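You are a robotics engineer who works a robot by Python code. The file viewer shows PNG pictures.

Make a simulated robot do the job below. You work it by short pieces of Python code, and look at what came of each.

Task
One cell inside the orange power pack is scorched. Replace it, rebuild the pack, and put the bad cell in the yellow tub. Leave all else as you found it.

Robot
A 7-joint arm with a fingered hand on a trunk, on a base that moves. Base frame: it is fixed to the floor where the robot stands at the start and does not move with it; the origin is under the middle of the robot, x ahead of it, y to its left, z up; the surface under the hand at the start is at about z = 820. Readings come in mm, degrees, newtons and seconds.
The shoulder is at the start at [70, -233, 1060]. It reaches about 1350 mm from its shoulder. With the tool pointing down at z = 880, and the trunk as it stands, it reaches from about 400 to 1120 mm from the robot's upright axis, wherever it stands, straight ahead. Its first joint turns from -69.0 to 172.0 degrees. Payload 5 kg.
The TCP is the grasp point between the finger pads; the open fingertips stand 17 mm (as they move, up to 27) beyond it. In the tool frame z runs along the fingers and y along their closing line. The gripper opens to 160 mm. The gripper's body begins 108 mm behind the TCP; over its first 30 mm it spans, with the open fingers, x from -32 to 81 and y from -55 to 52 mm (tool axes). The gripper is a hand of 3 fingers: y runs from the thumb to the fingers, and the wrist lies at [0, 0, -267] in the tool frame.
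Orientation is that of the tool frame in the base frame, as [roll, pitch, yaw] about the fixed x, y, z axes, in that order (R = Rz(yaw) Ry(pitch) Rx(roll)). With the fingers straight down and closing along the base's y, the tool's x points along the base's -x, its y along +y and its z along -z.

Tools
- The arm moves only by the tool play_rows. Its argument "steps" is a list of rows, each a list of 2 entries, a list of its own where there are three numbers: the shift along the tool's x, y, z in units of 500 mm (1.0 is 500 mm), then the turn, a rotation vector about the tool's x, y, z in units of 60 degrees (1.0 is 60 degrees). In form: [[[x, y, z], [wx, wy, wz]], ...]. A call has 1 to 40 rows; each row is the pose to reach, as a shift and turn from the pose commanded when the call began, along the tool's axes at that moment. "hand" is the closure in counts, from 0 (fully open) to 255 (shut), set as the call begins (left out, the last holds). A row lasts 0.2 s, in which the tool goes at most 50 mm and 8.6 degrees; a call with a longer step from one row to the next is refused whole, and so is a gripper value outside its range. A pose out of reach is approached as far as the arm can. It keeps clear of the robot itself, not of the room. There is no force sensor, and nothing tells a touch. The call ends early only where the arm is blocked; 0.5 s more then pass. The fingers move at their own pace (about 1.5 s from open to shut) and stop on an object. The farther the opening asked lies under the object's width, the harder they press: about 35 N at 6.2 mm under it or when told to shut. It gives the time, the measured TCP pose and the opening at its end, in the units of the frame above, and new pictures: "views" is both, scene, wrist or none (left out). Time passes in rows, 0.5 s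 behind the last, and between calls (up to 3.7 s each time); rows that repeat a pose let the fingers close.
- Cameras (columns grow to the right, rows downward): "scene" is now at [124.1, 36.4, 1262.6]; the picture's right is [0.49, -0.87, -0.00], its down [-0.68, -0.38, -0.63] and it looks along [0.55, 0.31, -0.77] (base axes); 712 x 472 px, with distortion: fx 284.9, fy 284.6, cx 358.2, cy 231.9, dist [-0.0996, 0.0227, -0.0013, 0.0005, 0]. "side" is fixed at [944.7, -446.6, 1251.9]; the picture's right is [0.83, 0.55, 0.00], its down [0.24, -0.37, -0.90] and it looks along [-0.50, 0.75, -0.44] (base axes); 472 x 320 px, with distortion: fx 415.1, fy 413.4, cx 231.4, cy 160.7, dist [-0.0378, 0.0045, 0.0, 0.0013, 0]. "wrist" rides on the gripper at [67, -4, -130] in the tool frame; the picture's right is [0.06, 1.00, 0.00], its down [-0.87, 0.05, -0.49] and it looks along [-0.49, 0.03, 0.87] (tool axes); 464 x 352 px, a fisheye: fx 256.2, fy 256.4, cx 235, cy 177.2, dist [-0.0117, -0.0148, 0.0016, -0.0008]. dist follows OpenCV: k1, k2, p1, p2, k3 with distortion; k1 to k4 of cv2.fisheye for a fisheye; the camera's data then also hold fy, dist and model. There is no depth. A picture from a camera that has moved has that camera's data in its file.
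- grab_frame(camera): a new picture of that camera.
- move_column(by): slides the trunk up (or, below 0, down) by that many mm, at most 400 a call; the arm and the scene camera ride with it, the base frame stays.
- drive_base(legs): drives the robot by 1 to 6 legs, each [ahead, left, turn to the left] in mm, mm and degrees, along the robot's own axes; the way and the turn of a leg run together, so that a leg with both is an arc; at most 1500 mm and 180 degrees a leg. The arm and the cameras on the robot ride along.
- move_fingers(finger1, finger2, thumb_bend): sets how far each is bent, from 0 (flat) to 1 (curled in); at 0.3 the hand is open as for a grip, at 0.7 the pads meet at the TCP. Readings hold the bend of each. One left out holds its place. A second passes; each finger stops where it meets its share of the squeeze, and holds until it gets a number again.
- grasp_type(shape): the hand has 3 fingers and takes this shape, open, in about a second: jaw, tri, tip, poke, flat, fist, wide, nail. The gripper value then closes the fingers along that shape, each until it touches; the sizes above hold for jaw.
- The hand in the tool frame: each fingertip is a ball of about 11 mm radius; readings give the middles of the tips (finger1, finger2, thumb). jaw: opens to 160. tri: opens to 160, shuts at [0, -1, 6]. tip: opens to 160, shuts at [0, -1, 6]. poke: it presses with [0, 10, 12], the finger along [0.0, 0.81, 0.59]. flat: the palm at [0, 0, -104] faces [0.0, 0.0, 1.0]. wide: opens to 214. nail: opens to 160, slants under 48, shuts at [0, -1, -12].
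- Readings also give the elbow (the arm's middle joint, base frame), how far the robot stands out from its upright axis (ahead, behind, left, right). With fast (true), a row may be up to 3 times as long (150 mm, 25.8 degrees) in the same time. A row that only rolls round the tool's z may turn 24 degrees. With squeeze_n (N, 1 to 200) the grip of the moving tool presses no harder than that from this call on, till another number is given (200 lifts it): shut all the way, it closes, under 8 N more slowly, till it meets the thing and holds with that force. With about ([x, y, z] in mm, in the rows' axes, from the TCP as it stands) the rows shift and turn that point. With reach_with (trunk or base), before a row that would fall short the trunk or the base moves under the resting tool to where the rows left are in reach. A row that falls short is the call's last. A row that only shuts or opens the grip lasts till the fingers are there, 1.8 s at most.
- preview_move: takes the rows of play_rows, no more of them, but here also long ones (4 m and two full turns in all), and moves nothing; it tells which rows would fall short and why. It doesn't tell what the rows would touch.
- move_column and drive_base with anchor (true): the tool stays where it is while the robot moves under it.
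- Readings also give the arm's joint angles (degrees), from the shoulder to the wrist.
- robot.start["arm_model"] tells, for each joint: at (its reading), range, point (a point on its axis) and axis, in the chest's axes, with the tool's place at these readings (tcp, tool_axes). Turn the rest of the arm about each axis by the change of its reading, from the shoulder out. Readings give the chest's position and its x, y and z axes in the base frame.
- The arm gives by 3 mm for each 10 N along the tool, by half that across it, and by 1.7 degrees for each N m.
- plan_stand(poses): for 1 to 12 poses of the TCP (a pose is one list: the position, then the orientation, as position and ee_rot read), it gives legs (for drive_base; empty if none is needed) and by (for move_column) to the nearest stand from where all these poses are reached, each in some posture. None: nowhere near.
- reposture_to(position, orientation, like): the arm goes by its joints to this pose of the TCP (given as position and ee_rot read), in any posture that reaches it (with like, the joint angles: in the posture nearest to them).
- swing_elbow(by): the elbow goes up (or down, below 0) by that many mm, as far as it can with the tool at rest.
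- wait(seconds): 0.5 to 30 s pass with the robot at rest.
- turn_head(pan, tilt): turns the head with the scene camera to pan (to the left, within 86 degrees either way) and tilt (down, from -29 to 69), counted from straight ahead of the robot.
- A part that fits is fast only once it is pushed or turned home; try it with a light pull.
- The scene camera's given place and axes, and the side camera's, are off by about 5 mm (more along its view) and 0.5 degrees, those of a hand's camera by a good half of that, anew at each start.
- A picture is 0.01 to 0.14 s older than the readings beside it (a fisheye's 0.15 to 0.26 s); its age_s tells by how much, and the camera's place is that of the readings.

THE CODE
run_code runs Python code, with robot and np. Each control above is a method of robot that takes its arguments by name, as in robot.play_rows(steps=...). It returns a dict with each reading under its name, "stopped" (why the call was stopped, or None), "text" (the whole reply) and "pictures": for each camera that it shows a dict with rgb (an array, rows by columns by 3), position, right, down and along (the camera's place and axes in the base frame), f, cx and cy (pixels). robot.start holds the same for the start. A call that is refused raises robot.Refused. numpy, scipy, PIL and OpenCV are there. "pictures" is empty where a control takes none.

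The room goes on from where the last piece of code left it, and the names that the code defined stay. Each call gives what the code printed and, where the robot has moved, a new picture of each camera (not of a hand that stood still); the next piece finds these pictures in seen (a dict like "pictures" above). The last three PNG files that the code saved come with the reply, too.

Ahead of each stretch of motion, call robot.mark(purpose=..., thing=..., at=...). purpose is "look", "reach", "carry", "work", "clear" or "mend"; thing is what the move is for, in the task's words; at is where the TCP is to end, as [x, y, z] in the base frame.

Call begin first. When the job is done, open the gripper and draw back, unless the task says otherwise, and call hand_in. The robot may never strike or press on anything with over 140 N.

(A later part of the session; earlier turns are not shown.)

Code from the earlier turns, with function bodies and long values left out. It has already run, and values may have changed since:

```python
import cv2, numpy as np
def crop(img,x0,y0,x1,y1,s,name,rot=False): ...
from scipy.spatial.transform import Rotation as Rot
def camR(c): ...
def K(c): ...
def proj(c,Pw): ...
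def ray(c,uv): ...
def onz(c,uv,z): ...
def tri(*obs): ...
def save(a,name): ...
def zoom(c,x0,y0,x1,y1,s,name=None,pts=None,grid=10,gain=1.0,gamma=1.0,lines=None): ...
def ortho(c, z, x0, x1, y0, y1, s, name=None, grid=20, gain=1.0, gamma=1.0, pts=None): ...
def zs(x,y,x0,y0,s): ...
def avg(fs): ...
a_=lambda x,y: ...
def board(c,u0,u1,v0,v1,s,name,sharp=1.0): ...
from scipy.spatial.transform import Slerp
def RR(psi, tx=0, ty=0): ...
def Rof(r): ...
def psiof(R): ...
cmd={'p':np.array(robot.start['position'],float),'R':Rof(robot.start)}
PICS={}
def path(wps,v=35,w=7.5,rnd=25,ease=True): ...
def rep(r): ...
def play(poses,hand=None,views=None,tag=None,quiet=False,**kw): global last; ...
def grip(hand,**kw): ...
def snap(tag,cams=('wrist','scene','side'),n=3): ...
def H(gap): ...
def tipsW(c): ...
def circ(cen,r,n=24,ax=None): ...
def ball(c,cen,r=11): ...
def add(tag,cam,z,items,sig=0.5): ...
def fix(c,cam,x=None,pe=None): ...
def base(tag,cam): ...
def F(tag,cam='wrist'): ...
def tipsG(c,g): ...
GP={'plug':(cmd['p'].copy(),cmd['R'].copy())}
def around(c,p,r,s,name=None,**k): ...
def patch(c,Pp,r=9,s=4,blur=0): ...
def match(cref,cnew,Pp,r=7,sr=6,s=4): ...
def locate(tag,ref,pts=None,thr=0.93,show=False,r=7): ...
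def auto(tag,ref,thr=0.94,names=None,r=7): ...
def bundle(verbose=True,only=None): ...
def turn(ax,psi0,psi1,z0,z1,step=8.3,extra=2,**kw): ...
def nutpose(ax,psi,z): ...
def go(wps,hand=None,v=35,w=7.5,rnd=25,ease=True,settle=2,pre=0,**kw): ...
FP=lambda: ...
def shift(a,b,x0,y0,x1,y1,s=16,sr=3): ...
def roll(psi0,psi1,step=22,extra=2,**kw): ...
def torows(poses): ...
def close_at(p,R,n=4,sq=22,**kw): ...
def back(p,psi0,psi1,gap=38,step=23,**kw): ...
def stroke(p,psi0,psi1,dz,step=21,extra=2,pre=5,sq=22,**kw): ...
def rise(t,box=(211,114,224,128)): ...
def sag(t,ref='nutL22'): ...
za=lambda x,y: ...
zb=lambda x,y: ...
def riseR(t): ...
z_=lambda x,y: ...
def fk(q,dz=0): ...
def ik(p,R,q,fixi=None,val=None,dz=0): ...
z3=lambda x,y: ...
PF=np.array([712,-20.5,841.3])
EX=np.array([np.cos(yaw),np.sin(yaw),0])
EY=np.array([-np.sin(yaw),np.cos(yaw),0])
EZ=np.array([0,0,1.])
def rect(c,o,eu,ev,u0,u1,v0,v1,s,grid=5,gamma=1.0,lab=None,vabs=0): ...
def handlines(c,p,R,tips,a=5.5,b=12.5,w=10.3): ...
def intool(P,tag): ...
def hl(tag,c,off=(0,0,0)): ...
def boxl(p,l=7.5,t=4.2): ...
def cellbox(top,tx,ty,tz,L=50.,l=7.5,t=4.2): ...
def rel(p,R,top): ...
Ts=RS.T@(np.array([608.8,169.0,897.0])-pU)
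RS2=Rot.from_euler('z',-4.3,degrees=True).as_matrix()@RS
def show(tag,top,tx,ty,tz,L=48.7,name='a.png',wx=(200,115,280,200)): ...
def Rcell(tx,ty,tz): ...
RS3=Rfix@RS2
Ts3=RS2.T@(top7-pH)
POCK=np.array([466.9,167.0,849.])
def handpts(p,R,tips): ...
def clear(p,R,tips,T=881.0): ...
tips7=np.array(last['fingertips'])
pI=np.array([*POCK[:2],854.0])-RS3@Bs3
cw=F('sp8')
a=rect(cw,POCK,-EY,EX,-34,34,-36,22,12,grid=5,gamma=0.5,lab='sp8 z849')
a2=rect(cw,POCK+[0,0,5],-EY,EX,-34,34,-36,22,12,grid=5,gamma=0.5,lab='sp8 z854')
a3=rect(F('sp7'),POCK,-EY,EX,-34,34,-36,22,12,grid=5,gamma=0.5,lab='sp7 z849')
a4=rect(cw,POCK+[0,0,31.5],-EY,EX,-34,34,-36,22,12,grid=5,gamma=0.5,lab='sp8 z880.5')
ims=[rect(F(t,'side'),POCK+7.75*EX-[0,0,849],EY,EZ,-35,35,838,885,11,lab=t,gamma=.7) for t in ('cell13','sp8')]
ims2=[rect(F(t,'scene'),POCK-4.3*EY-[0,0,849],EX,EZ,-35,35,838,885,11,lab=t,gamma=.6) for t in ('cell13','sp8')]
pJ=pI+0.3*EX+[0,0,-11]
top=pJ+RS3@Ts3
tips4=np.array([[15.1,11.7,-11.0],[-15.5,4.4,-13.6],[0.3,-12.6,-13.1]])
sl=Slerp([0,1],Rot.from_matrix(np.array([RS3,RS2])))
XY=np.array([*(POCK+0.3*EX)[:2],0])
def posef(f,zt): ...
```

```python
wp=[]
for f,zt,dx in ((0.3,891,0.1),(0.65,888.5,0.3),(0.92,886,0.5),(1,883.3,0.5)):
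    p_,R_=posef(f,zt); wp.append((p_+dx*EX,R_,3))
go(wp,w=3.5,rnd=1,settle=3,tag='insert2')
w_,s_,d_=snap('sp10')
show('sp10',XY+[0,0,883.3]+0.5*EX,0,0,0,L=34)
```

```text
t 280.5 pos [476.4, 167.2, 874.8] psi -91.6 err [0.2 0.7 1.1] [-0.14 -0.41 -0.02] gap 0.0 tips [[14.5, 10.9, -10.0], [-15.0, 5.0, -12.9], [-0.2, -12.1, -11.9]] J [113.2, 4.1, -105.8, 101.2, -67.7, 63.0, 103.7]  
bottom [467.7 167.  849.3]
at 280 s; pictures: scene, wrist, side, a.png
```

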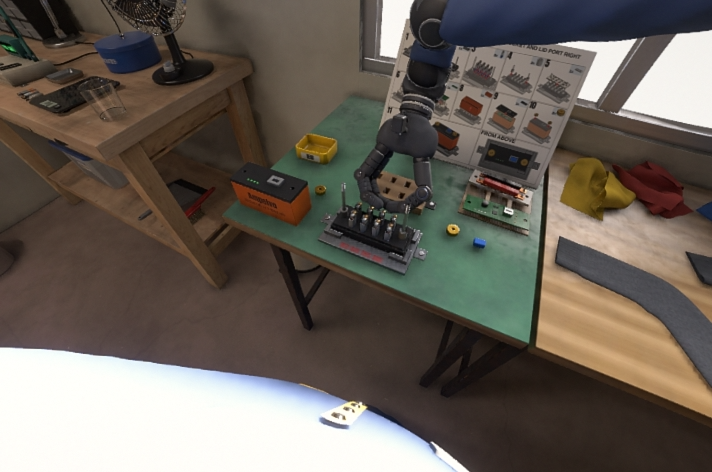

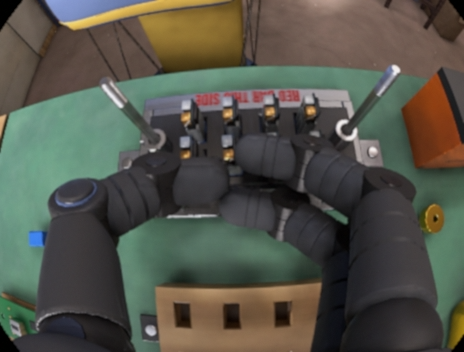

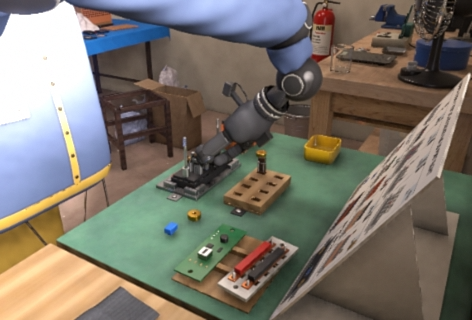

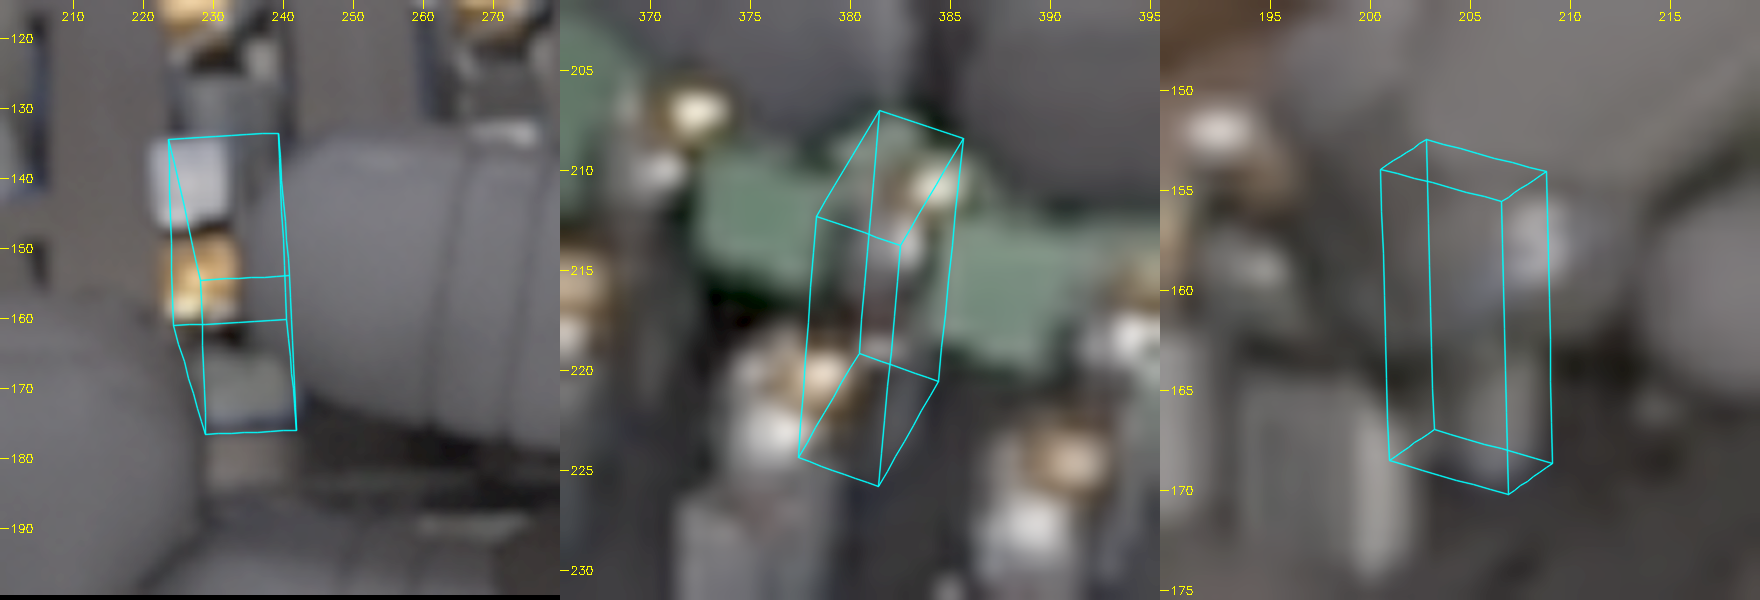

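```python
pR=cmd['p'].copy(); Rr=cmd['R']
pback=pR-13*Rr[:,2]
robot.mark(purpose="clear",thing="spare cell",at=pback.round(1).tolist())
go([(pback,Rr,4)],hand=H(6.5),pre=3,settle=3,tag='relS')
w_,s_,d_=snap('sp11')
cw=F('sp11'); cs_=F('sp11','scene')
a=rect(cw,POCK+[0,0,31.5],-EY,EX,-55,40,-38,22,10,grid=5,gamma=0.6,lab='sp11 z880.5'); save(a,'a.png')
around(cs_,[458,178,872],36,13,'b.png',gamma=0.65)
```

```text
t 283.2 pos [485.2, 168.4, 885.1] psi -91.6 err [0.1 1.2 2. ] [-0.14 -0.41 -0.02] gap 6.4 tips [[15.3, 13.6, -11.1], [-15.2, 14.8, -12.6], [-0.5, -15.6, -13.0]] J [114.3, 3.7, -106.4, 99.9, -68.5, 64.4, 102.0]
at 283 s; pictures: scene, wrist, side, a.png, b.png
```

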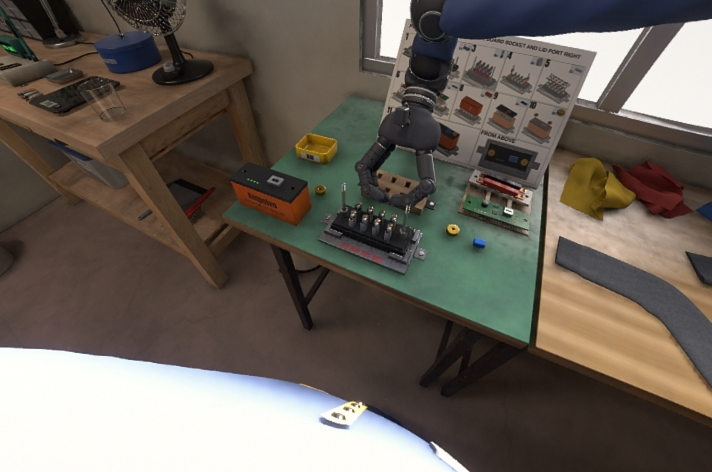

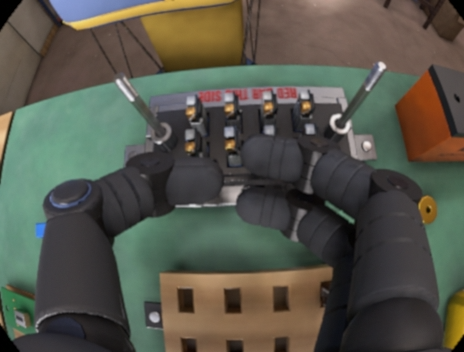

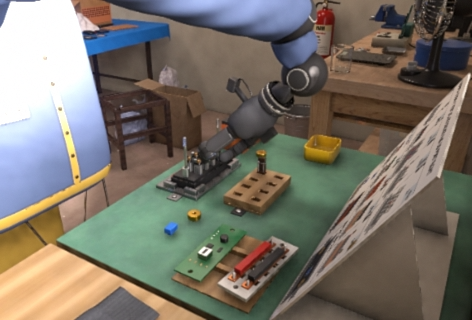

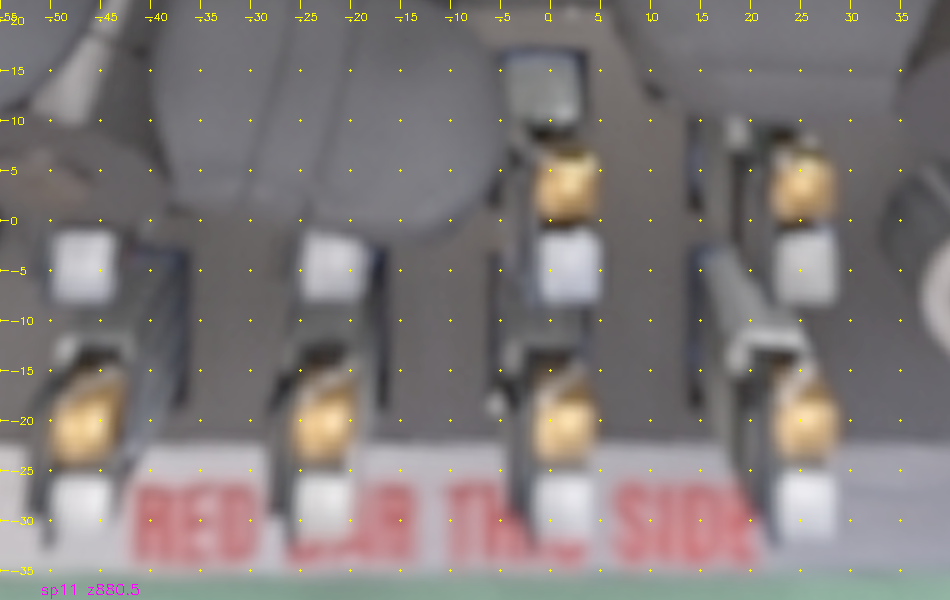

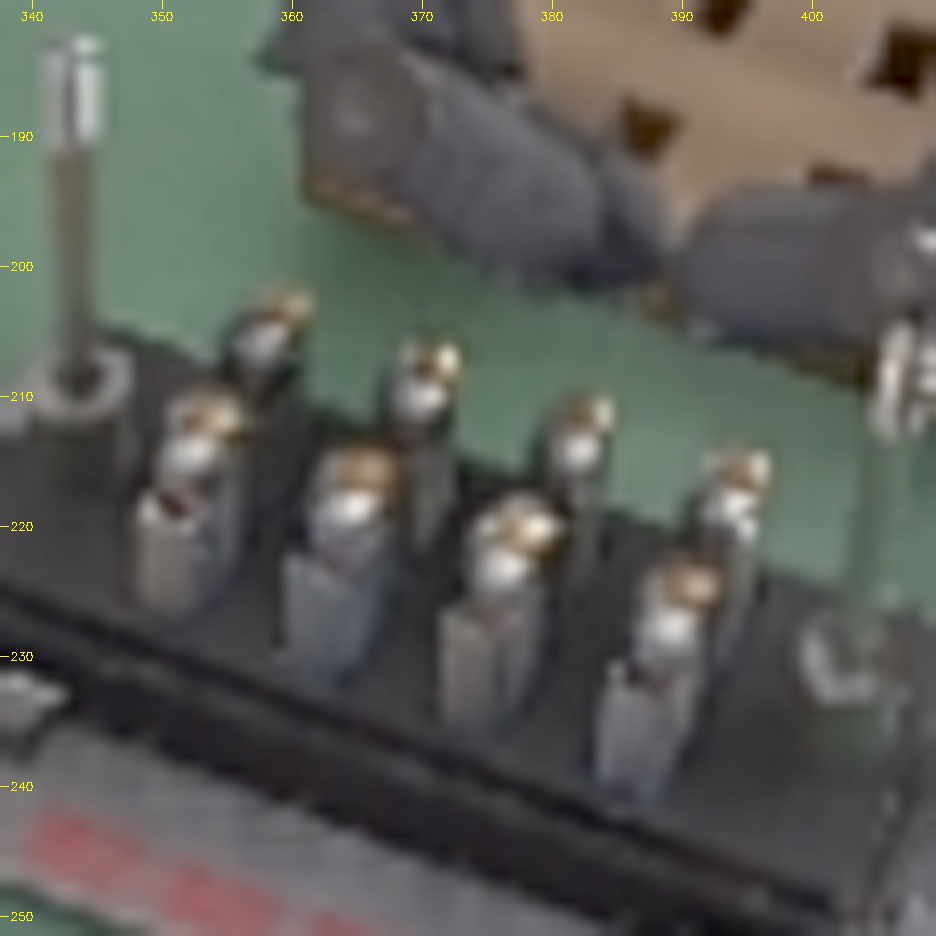

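```python
ims=[cv2.resize(F(t)['rgb'],None,fx=1.5,fy=1.5,interpolation=cv2.INTER_CUBIC) for t in ('frm1','frm3','frm7','frm8')]
save(np.vstack([np.hstack(ims[:2]),np.hstack(ims[2:])]).astype(np.uint8),'a.png')
around(F('sp11','side'),[670,-22,835],62,7,'b.png',gamma=0.8)
around(F('sp11','scene'),[670,-22,835],45,10,'c.png',gamma=0.8)
print(GP.keys()); 
for t in ('frm1','frm3','frm4','frm5','frm6','frm7','frm8'): print(t,PICS[t]['wrist']['cp'],PICS[t]['wrist']['tips'][:,1:].tolist())
```

```text
dict_keys(['plug', 'nutL', 'hous', 'brd', 'frm'])
frm1 [453.8 178.3 925. ] [[44.9, 6.8], [44.4, 5.5], [-46.7, 5.2]]
frm3 [454.13417599 177.64573131 878.3       ] [[32.7, 5.7], [31.9, 6.8], [-34.9, 4.0]]
frm4 [454.13417599 177.64573131 885.3       ] [[31.6, 6.7], [31.9, 6.8], [-34.9, 4.0]]
frm5 [454.13417599 177.64573131 908.3       ] [[31.6, 6.7], [31.9, 6.8], [-34.9, 4.0]]
frm6 [454.13417599 177.64573131 946.3       ] [[31.6, 6.7], [31.9, 6.8], [-34.9, 4.0]]
frm7 [712.  -20.5 841.3] [[31.6, 6.7], [31.9, 6.8], [-34.9, 4.0]]
frm8 [712.  -20.5 883.3] [[39.9, 6.6], [40.1, 7.7], [-40.4, 4.2]]
at 283 s; pictures: a.png, b.png, c.png
```

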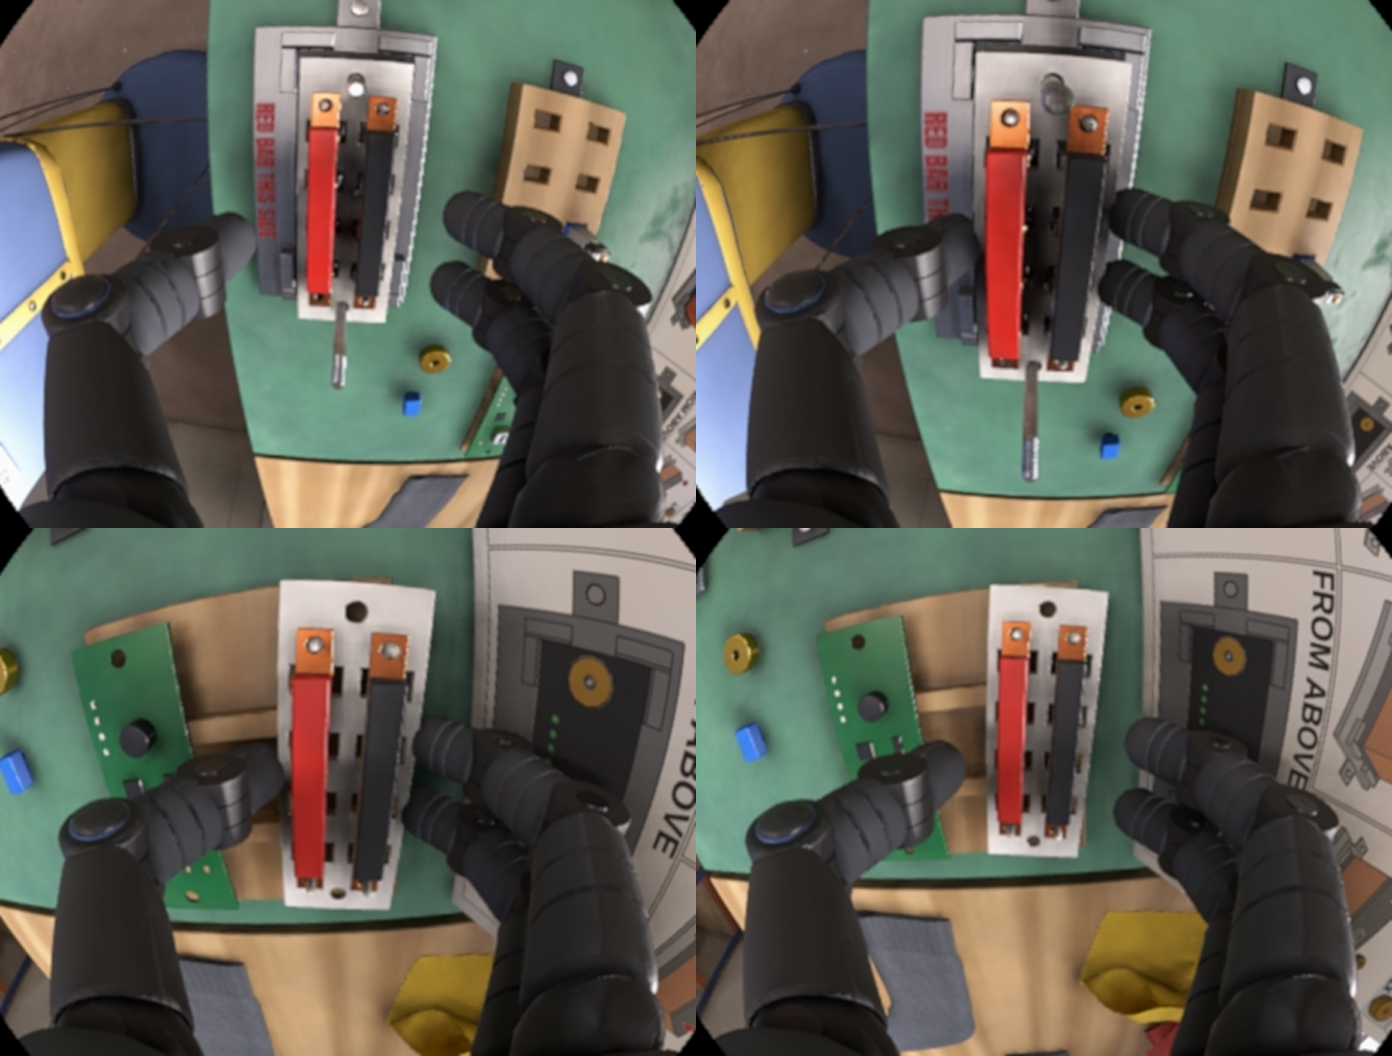

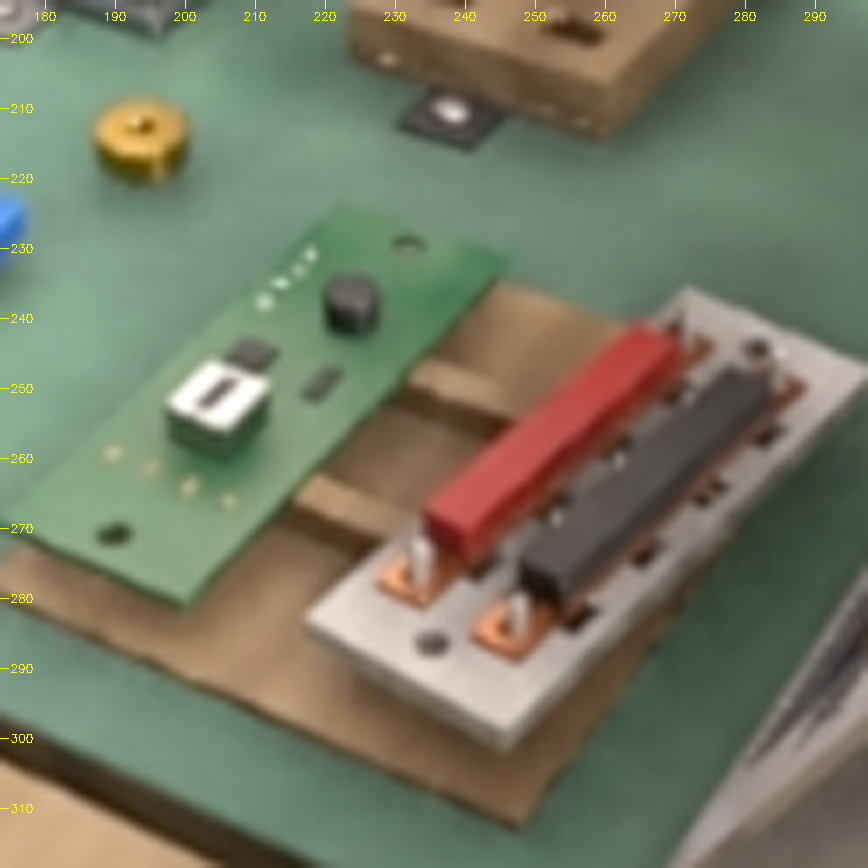

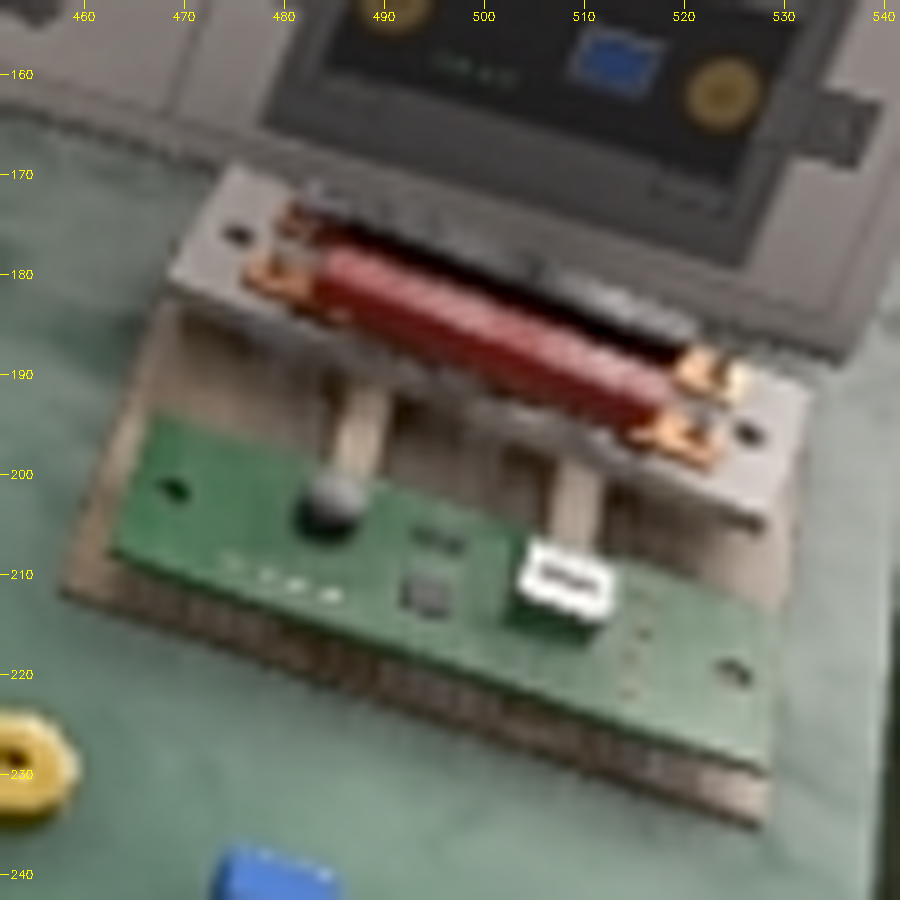

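```python
print(PF,GP['frm'][0])
robot.mark(purpose="reach",thing="frame with bars",at=[711.0,-20.5,841.3])
wps=[((500,165,935),RR(-88,0,25),22),((560,115,975),RR(-20),30),((630,45,980),RR(85),30),((685,-8,972),RR(170,-1.2),30)]
ps_=path(wps,v=30,w=15,rnd=40)
print(len(ps_)); print(robot.preview_move(steps=torows(ps_))['text'])
```

```text
[712.  -20.5 841.3] [454.13417599 177.64573131 878.3       ]
22
every row is in reach
fingertips at the last pose, as now bent (base frame): [[700.0, 5.0, 985.0], [695.0, -25.0, 986.0], [669.0, -5.0, 987.0]]
at 283 s; pictures: scene, wrist, side
```

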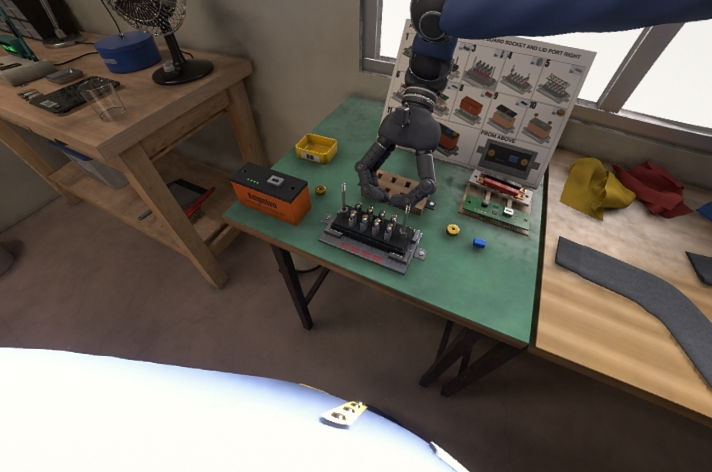

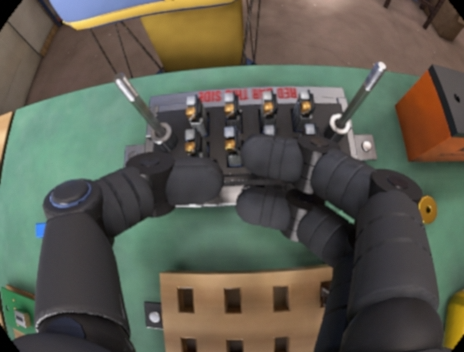

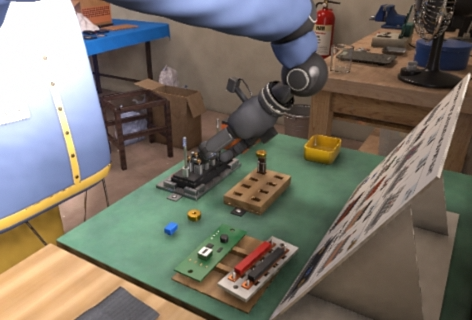

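```python
go(wps,v=30,w=15,rnd=40,settle=1,fast=True,hand=H(40),squeeze_n=14,tag='toF')
r=robot.grasp_type(shape='jaw'); last=r; rep(r)
RF2=RR(176,-1.2)
go([((708,-19,925),RF2,25),((711,-20.5,883.3),RF2,16)],hand=H(60),pre=2,rnd=20,settle=3,tag='overF2')
w_,s_,d_=snap('rf1')
ims=[cv2.resize(F(t)['rgb'],None,fx=2,fy=2,interpolation=cv2.INTER_CUBIC)[:560,250:750] for t in ('frm8','rf1')]
save(np.hstack(ims).astype(np.uint8),'a.png')
```

```text
t 288.0 pos [685.2, -9.0, 972.7] psi 169.9 err [ 0.2 -1.   0.7] [ 0.02  0.1  -0.1 ] gap 38.6 tips [[14.8, 29.5, -10.8], [-15.0, 31.2, -10.5], [0.1, -32.3, -13.1]] J [145.6, 12.5, -132.4, 109.8, -47.2, 41.0, -167.0]  
t 288.9 pos [685.0, -8.6, 972.7] psi 169.6 err [ 0.  -0.6  0.7] [ 0.   0.  -0.4] gap 157.8 tips [[15.3, 86.0, 8.2], [-14.7, 87.8, 6.5], [-0.6, -88.8, 6.2]] J [145.6, 12.5, -132.3, 109.9, -47.2, 40.9, -166.9]  
t 293.3 pos [709.2, -20.4, 886.0] psi 175.8 err [-1.8  0.1  2.7] [-0.01 -0.1  -0.2 ] gap 59.6 tips [[15.2, 41.1, 6.3], [-14.9, 39.7, 5.7], [0.1, -41.5, 4.7]] J [141.0, 10.1, -138.8, 110.2, -40.0, 34.3, -171.8]
at 293 s; pictures: scene, wrist, side, a.png
```

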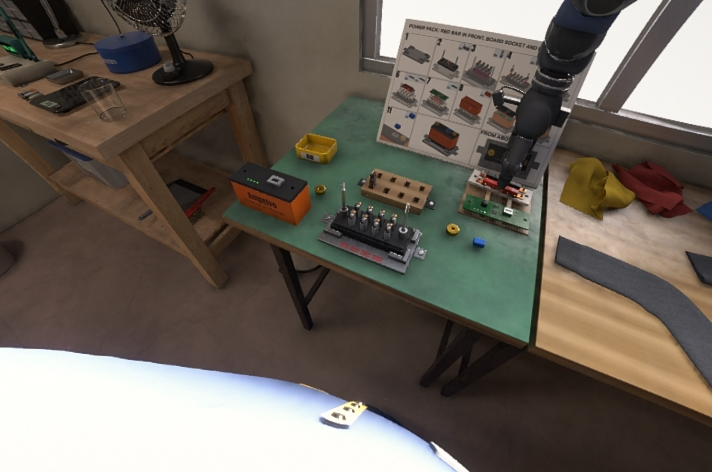

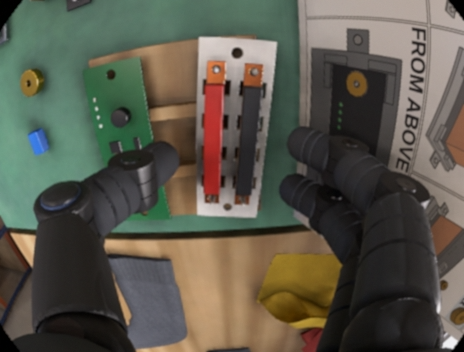

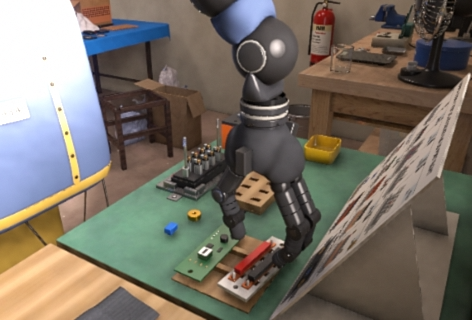

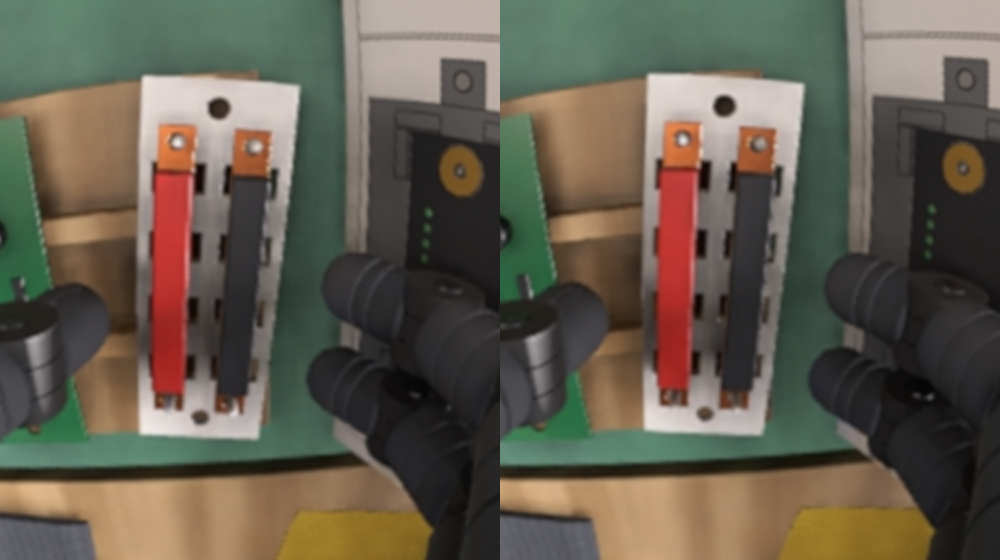

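```python
def darkcen(c,P,r=5.5,s=8,dark=True):
    P=np.array(P,float)
    for it in range(3):
        a=rect(c,P,-EY,EX,-r,r,-r,r,s,grid=0).astype(float).mean(2)
        yy,xx=np.mgrid[:a.shape[0],:a.shape[1]]; u=(xx+.5)/s-r; v=r-(yy+.5)/s
        m=(u**2+v**2)<r*r; ring=m&((u**2+v**2)>(r-1)**2)
        bg=np.median(a[ring]); lo=np.percentile(a[m],8 if dark else 92)
        w=np.clip((bg-a)/(bg-lo+1e-6),0,1)*m; w=np.clip((w-.3)/.4,0,1)
        du,dv=(w*u).sum()/w.sum(),(w*v).sum()/w.sum(); P=P-du*EY+dv*EX
    return P.round(2),round(float(2*np.sqrt(w.sum()/s/s/np.pi)),1)
HF={}
for t,z,uvs in (('frm7',839.3,[(237.5,55),(225.5,243)]),('frm8',839.3,[(234.5,53.5),(225,208.5)]),('rf1',839.3,[(237.3,52.5),(227.5,207)])):
    c=F(t); hs=[darkcen(c,onz(c,np.array(uv),z).ravel()) for uv in uvs]; HF[t]=np.array([h[0] for h in hs])
    d=HF[t][0]-HF[t][1]; print(t,hs,'mid',HF[t].mean(0).round(2),'len',np.linalg.norm(d).round(1),'yaw',np.degrees(np.arctan2(-d[0],d[1])).round(2))
```

```text
frm7 [(array([715.13,  39.41, 839.3 ]), 7.2), (array([706.84, -80.67, 839.3 ]), 6.8)] mid [710.98 -20.63 839.3 ] len 120.4 yaw -3.95
frm8 [(array([714.48,  38.64, 839.3 ]), 7.1), (array([706.24, -81.52, 839.3 ]), 7.0)] mid [710.36 -21.44 839.3 ] len 120.4 yaw -3.92
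rf1 [(array([715.21,  39.42, 839.3 ]), 7.1), (array([707.27, -79.67, 839.3 ]), 6.8)] mid [711.24 -20.12 839.3 ] len 119.4 yaw -3.81
at 293 s; pictures: none, as the robot has not moved
```

```python
PF2=np.array([712.2,-20.2,841.3])
go([(PF2,RF2,10)],settle=2,tag='downF2')
close_at(PF2,RF2,n=3,sq=14,tag='gripF2')
w_,s_,d_=snap('rf2')
c=F('rf2'); hs=[darkcen(c,onz(c,np.array(uv),839.3).ravel()) for uv in [(237.5,55),(225.5,243)]]; HF['rf2']=np.array([h[0] for h in hs]); d=HF['rf2'][0]-HF['rf2'][1]
print(hs,HF['rf2'].mean(0)-PF2,np.linalg.norm(d),np.degrees(np.arctan2(-d[0],d[1])))
ims=[cv2.resize(F(t)['rgb'],None,fx=2,fy=2,interpolation=cv2.INTER_CUBIC)[:560,250:750] for t in ('frm7','rf2')]
save(np.hstack(ims).astype(np.uint8),'a.png')
```

```text
t 294.9 pos [710.2, -20.5, 843.9] psi 175.9 err [-2.  -0.3  2.6] [-0.01 -0.1  -0.1 ] gap 59.6 tips [[15.0, 40.0, 6.1], [-14.9, 39.7, 5.7], [0.1, -41.5, 4.7]] J [137.7, 9.7, -139.4, 110.8, -39.3, 30.4, -171.3]  
t 296.5 pos [711.4, -20.1, 842.8] psi 175.9 err [-0.8  0.1  1.5] [-0.01 -0.1  -0.1 ] gap 45.7 tips [[14.6, 31.7, 5.6], [-15.1, 32.3, 5.7], [-0.3, -34.8, 4.4]] J [137.6, 9.7, -139.4, 110.7, -39.3, 30.6, -171.3]  
[(array([714.82,  39.48, 839.3 ]), 7.2), (array([706.77, -80.83, 839.3 ]), 6.9)] [-1.405 -0.475 -2.   ] 120.5790139286269 -3.827982343801414
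at 297 s; pictures: scene, wrist, side, a.png
```

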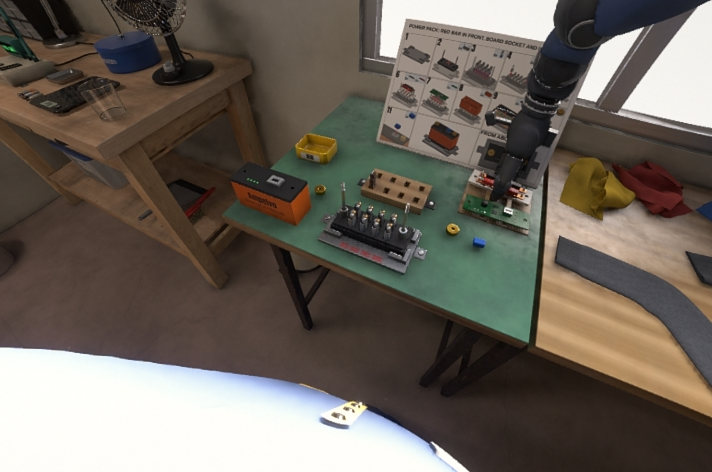

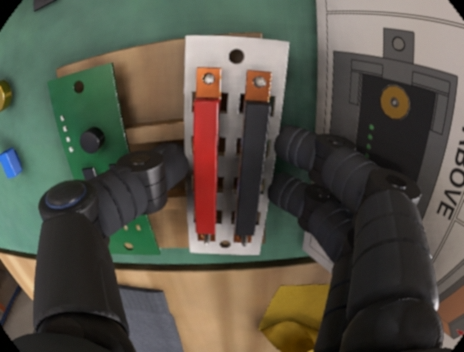

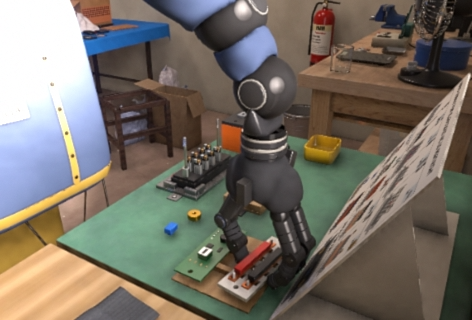

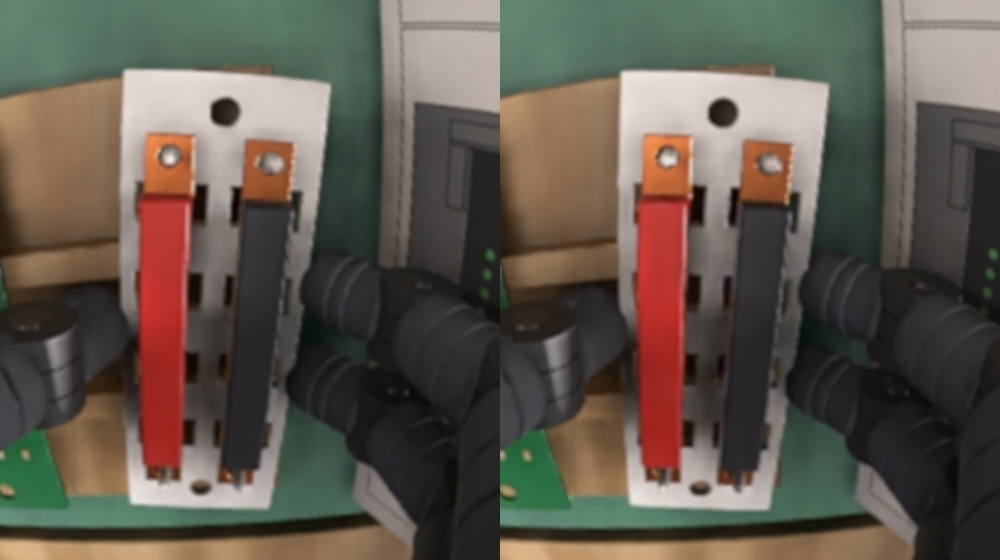

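```python
FG,RF=GP['frm']
hov=FG+[0.3,0.3,68]
robot.mark(purpose="carry",thing="frame with bars",at=(FG+[0.3,0.3,0]).round(1).tolist())
go([(PF2+[0,0,28],RF2,12),(PF2+[-40,30,85],RR(177,-1.2),25),(hov+[45,-12,18],RF,35),(hov+[0,0,12],RF,20),(hov,RF,6)],v=35,rnd=30,settle=4,tag='frmhover')
w_,s_,d_=snap('rf3')
ims=[cv2.resize(F(t)['rgb'],None,fx=2.5,fy=2.5,interpolation=cv2.INTER_CUBIC)[:700,330:880] for t in ('frm6','rf3')]
save(np.hstack(ims).astype(np.uint8),'a.png')
ims=[np.hstack([around(F(t,'scene'),P,14,14,gamma=0.8,grid=0) for P in ([449.8,238.1,937],[457,118.6,937])]+[around(F(t,'side'),P,14,14,gamma=0.8,grid=0) for P in ([449.8,238.1,937],[457,118.6,937])]) for t in ('frm6','rf3')]
save(np.vstack(ims),'b.png')
```

```text
t 301.0 pos [454.2, 178.9, 947.6] psi -176.3 err [-0.2  1.   1.3] [ 0.11 -0.19  0.1 ] gap 45.2 tips [[14.6, 31.7, 5.6], [-15.1, 32.3, 5.7], [-0.3, -34.8, 4.4]] J [148.7, 0.6, -112.7, 122.9, -38.8, 36.6, -145.7]
at 301 s; pictures: scene, wrist, side, a.png, b.png
```

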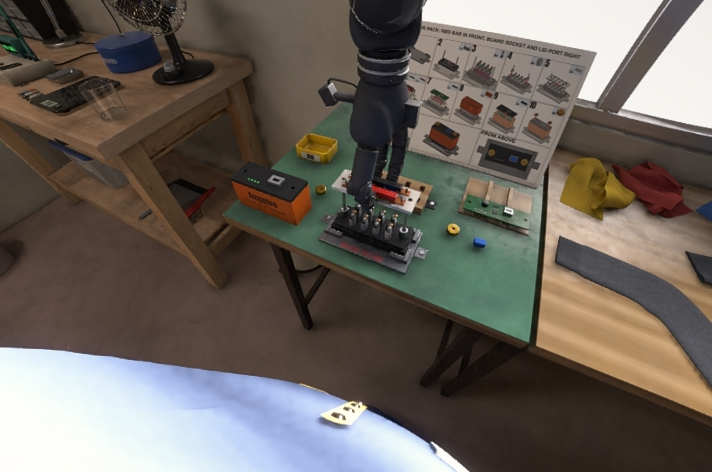

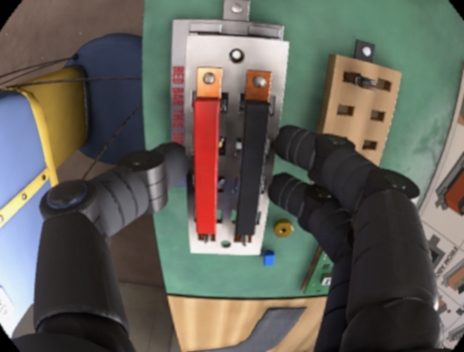

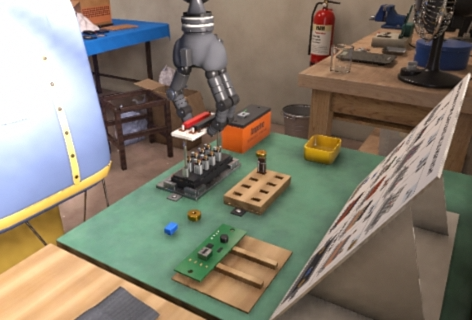

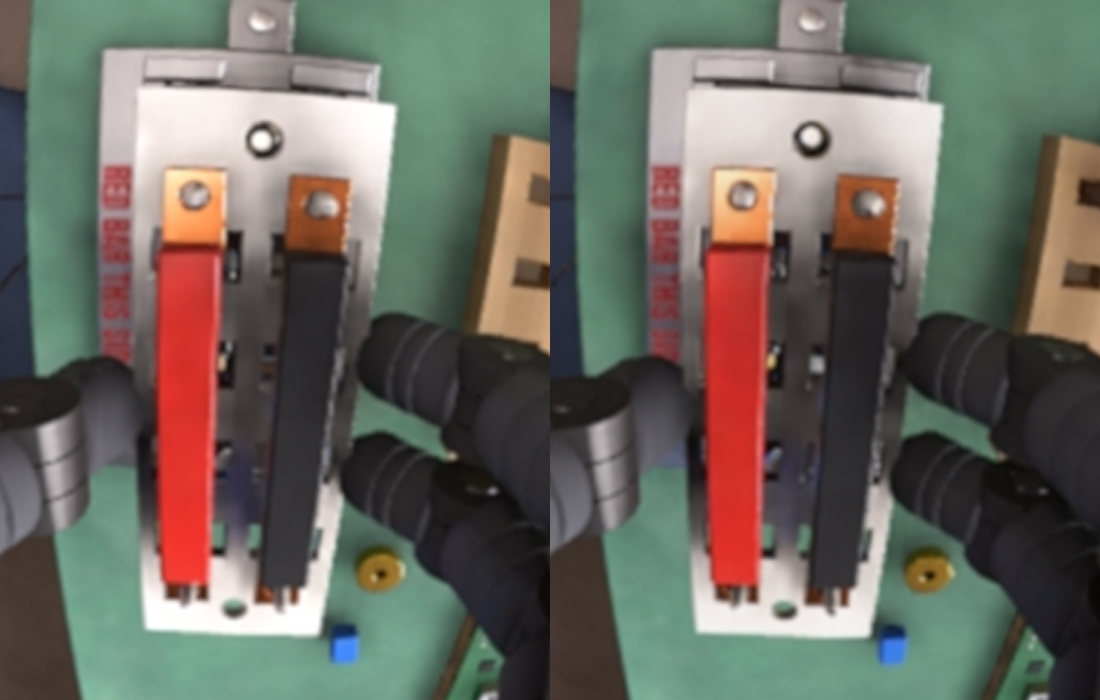

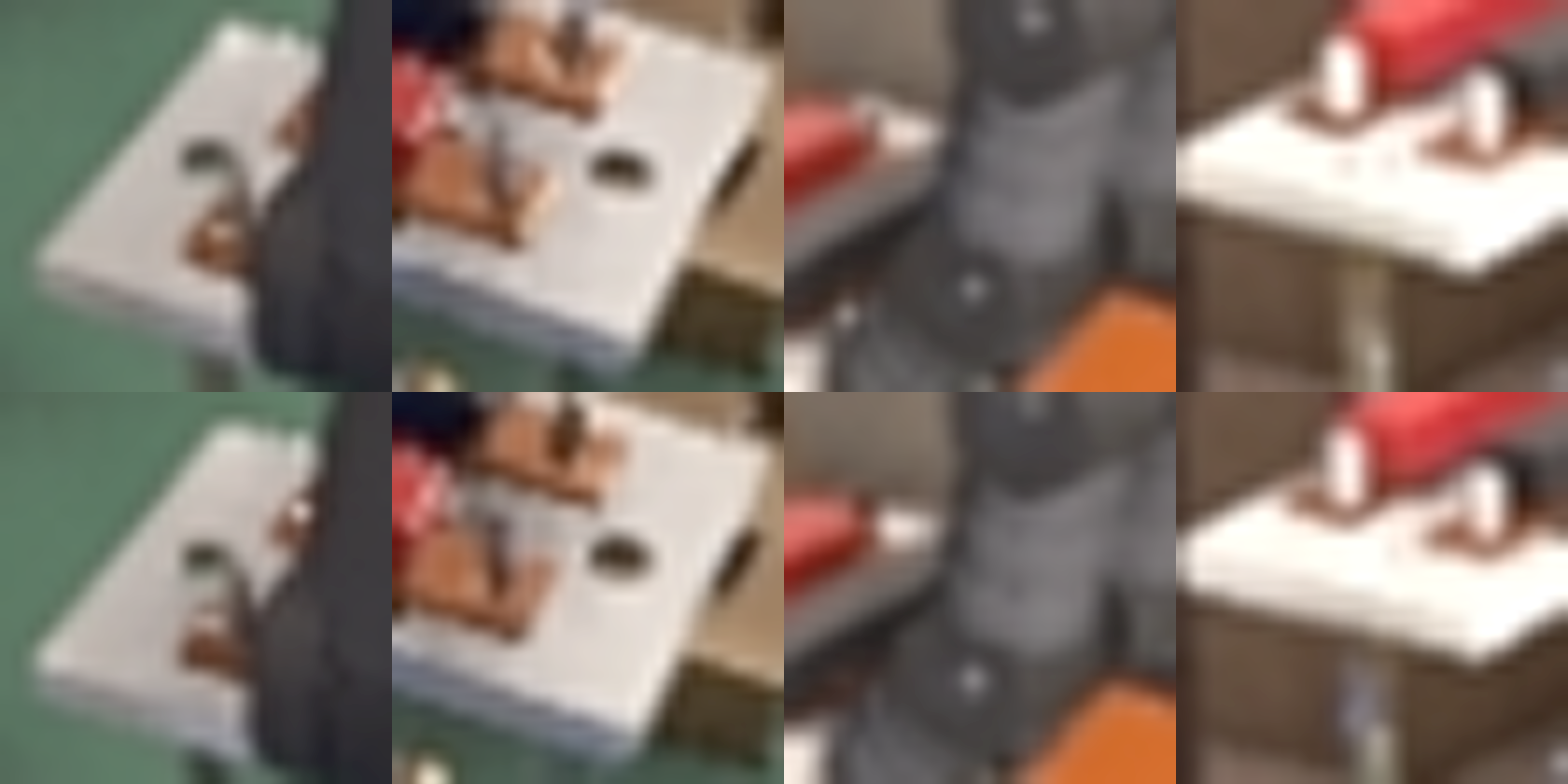

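```python
A=PICS['frm6']['scene'];B=PICS['rf3']['scene']
for nm,b in [('spacerL',(336,200,350,218)),('spacerR',(397,220,412,238)),('studR',(401,214,410,226)),('jig text',(338,240,385,262)),('frameL',(331,168,345,192)),('frameR',(400,192,420,213))]:
    print(nm,shift(A,B,*b,3))
A=PICS['frm6']['side'];B=PICS['rf3']['side']
for nm,b in [('spacerR',(180,160,191,178)),('studR',(180,143,190,160)),('frameR',(170,128,200,142))]:
    print('side',nm,shift(A,B,*b,3))
go([(hov+[0,0.2,-13],RF,3)],settle=3,tag='frmon1')
w_,s_,d_=snap('rf4')
ims=[cv2.resize(F(t)['rgb'],None,fx=2.5,fy=2.5,interpolation=cv2.INTER_CUBIC)[:700,330:880] for t in ('rf3','rf4')]
save(np.hstack(ims).astype(np.uint8),'a.png')
```

```text
spacerL (0.0, 0.0)
spacerR (-0.33, -0.33)
studR (-0.33, -0.33)
jig text (0.0, 0.0)
frameL (-0.33, 0.67)
frameR (0.0, 0.0)
side spacerR (0.33, 0.0)
side studR (0.33, 0.0)
side frameR (0.0, 0.0)
t 302.7 pos [454.2, 179.9, 934.3] psi -176.4 err [-0.2  1.8  1. ] [ 0.11 -0.19 -0.  ] gap 44.9 tips [[15.0, 31.4, 6.9], [-15.1, 32.3, 5.7], [-0.3, -34.8, 4.4]] J [148.2, -0.1, -113.5, 123.3, -37.9, 35.3, -145.3]
at 303 s; pictures: scene, wrist, side, a.png
```

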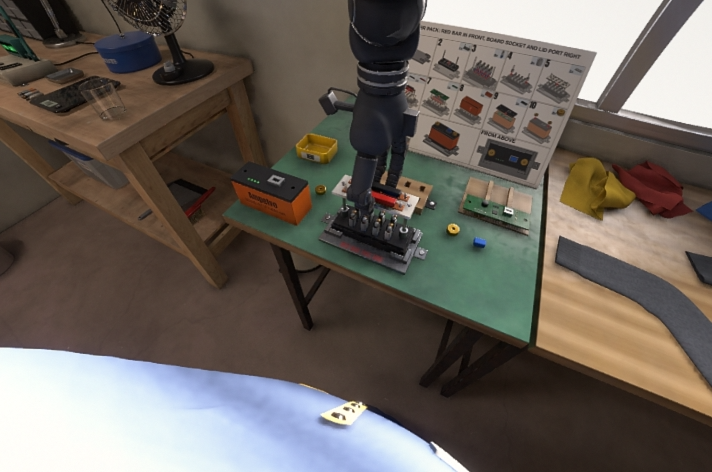

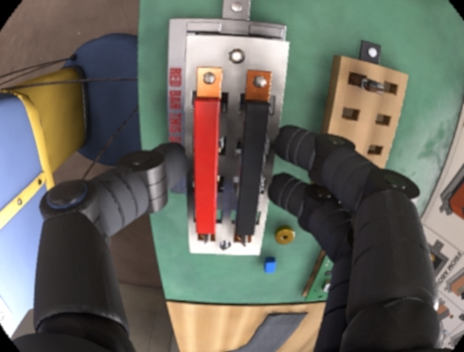

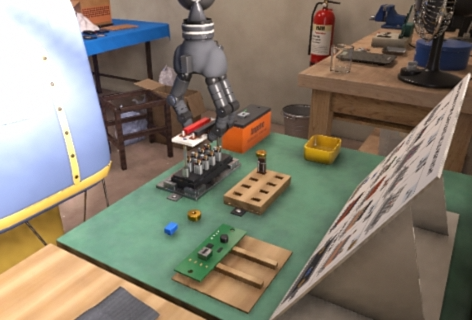

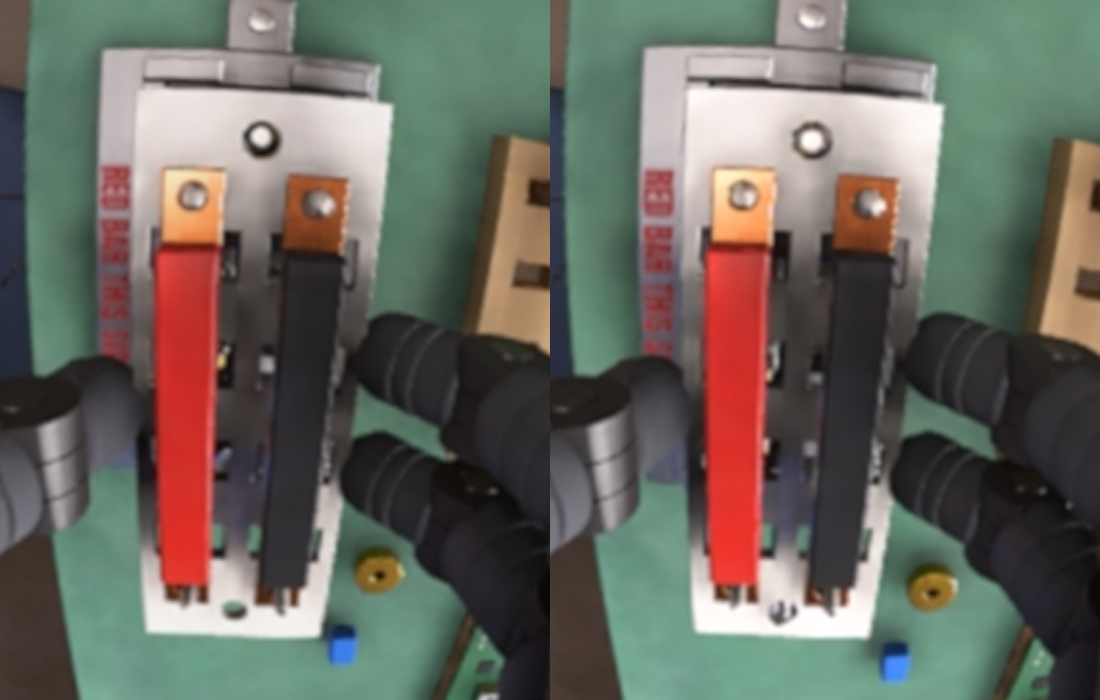

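```python
pseat=np.array([hov[0],hov[1]+0.2,877.8])
go([(pseat+[0,0,15],RF,12),(pseat,RF,3.5)],settle=3,tag='frmseat')
w_,s_,d_=snap('rf5')
ims=[cv2.resize(F(t)['rgb'],None,fx=2.5,fy=2.5,interpolation=cv2.INTER_CUBIC)[:850,330:880] for t in ('frm3','rf5')]
save(np.hstack(ims).astype(np.uint8),'a.png')
ims=[np.hstack([around(F(t,'scene'),[453,178,875],55,6,gamma=0.8,grid=0),around(F(t,'side'),[453,165,875],41,8,gamma=0.8,grid=0)[:660,:660].copy() if False else cv2.resize(around(F(t,'side'),[453,165,875],41,8,gamma=0.8,grid=0),(660,660))]) for t in ('frm3','rf5')]
save(np.vstack(ims),'b.png')
for cam,bs in (('scene',[('frameL',(325,200,345,222)),('frameR',(395,222,420,245)),('jig',(338,245,385,262))]),('side',[('frameR',(170,158,200,176)),('bars',(180,150,205,163)),('jig',(155,183,200,202))])):
    for nm,b in bs: print(cam,nm,shift(PICS['frm3'][cam],PICS['rf5'][cam],*b,3))
```

```text
t 305.2 pos [453.4, 178.1, 879.3] psi -176.4 err [-1.  -0.   1.5] [ 0.11 -0.19 -0.  ] gap 44.8 tips [[15.0, 31.4, 6.9], [-15.1, 32.3, 5.7], [-0.3, -34.8, 4.4]] J [144.4, -2.7, -115.6, 124.8, -37.1, 29.2, -144.2]  
scene frameL (0.0, 0.0)
scene frameR (0.0, 0.0)
scene jig (0.0, 0.0)
side frameR (0.33, 0.0)
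side bars (0.33, 0.0)
side jig (0.0, 0.0)
at 305 s; pictures: scene, wrist, side, a.png, b.png
```

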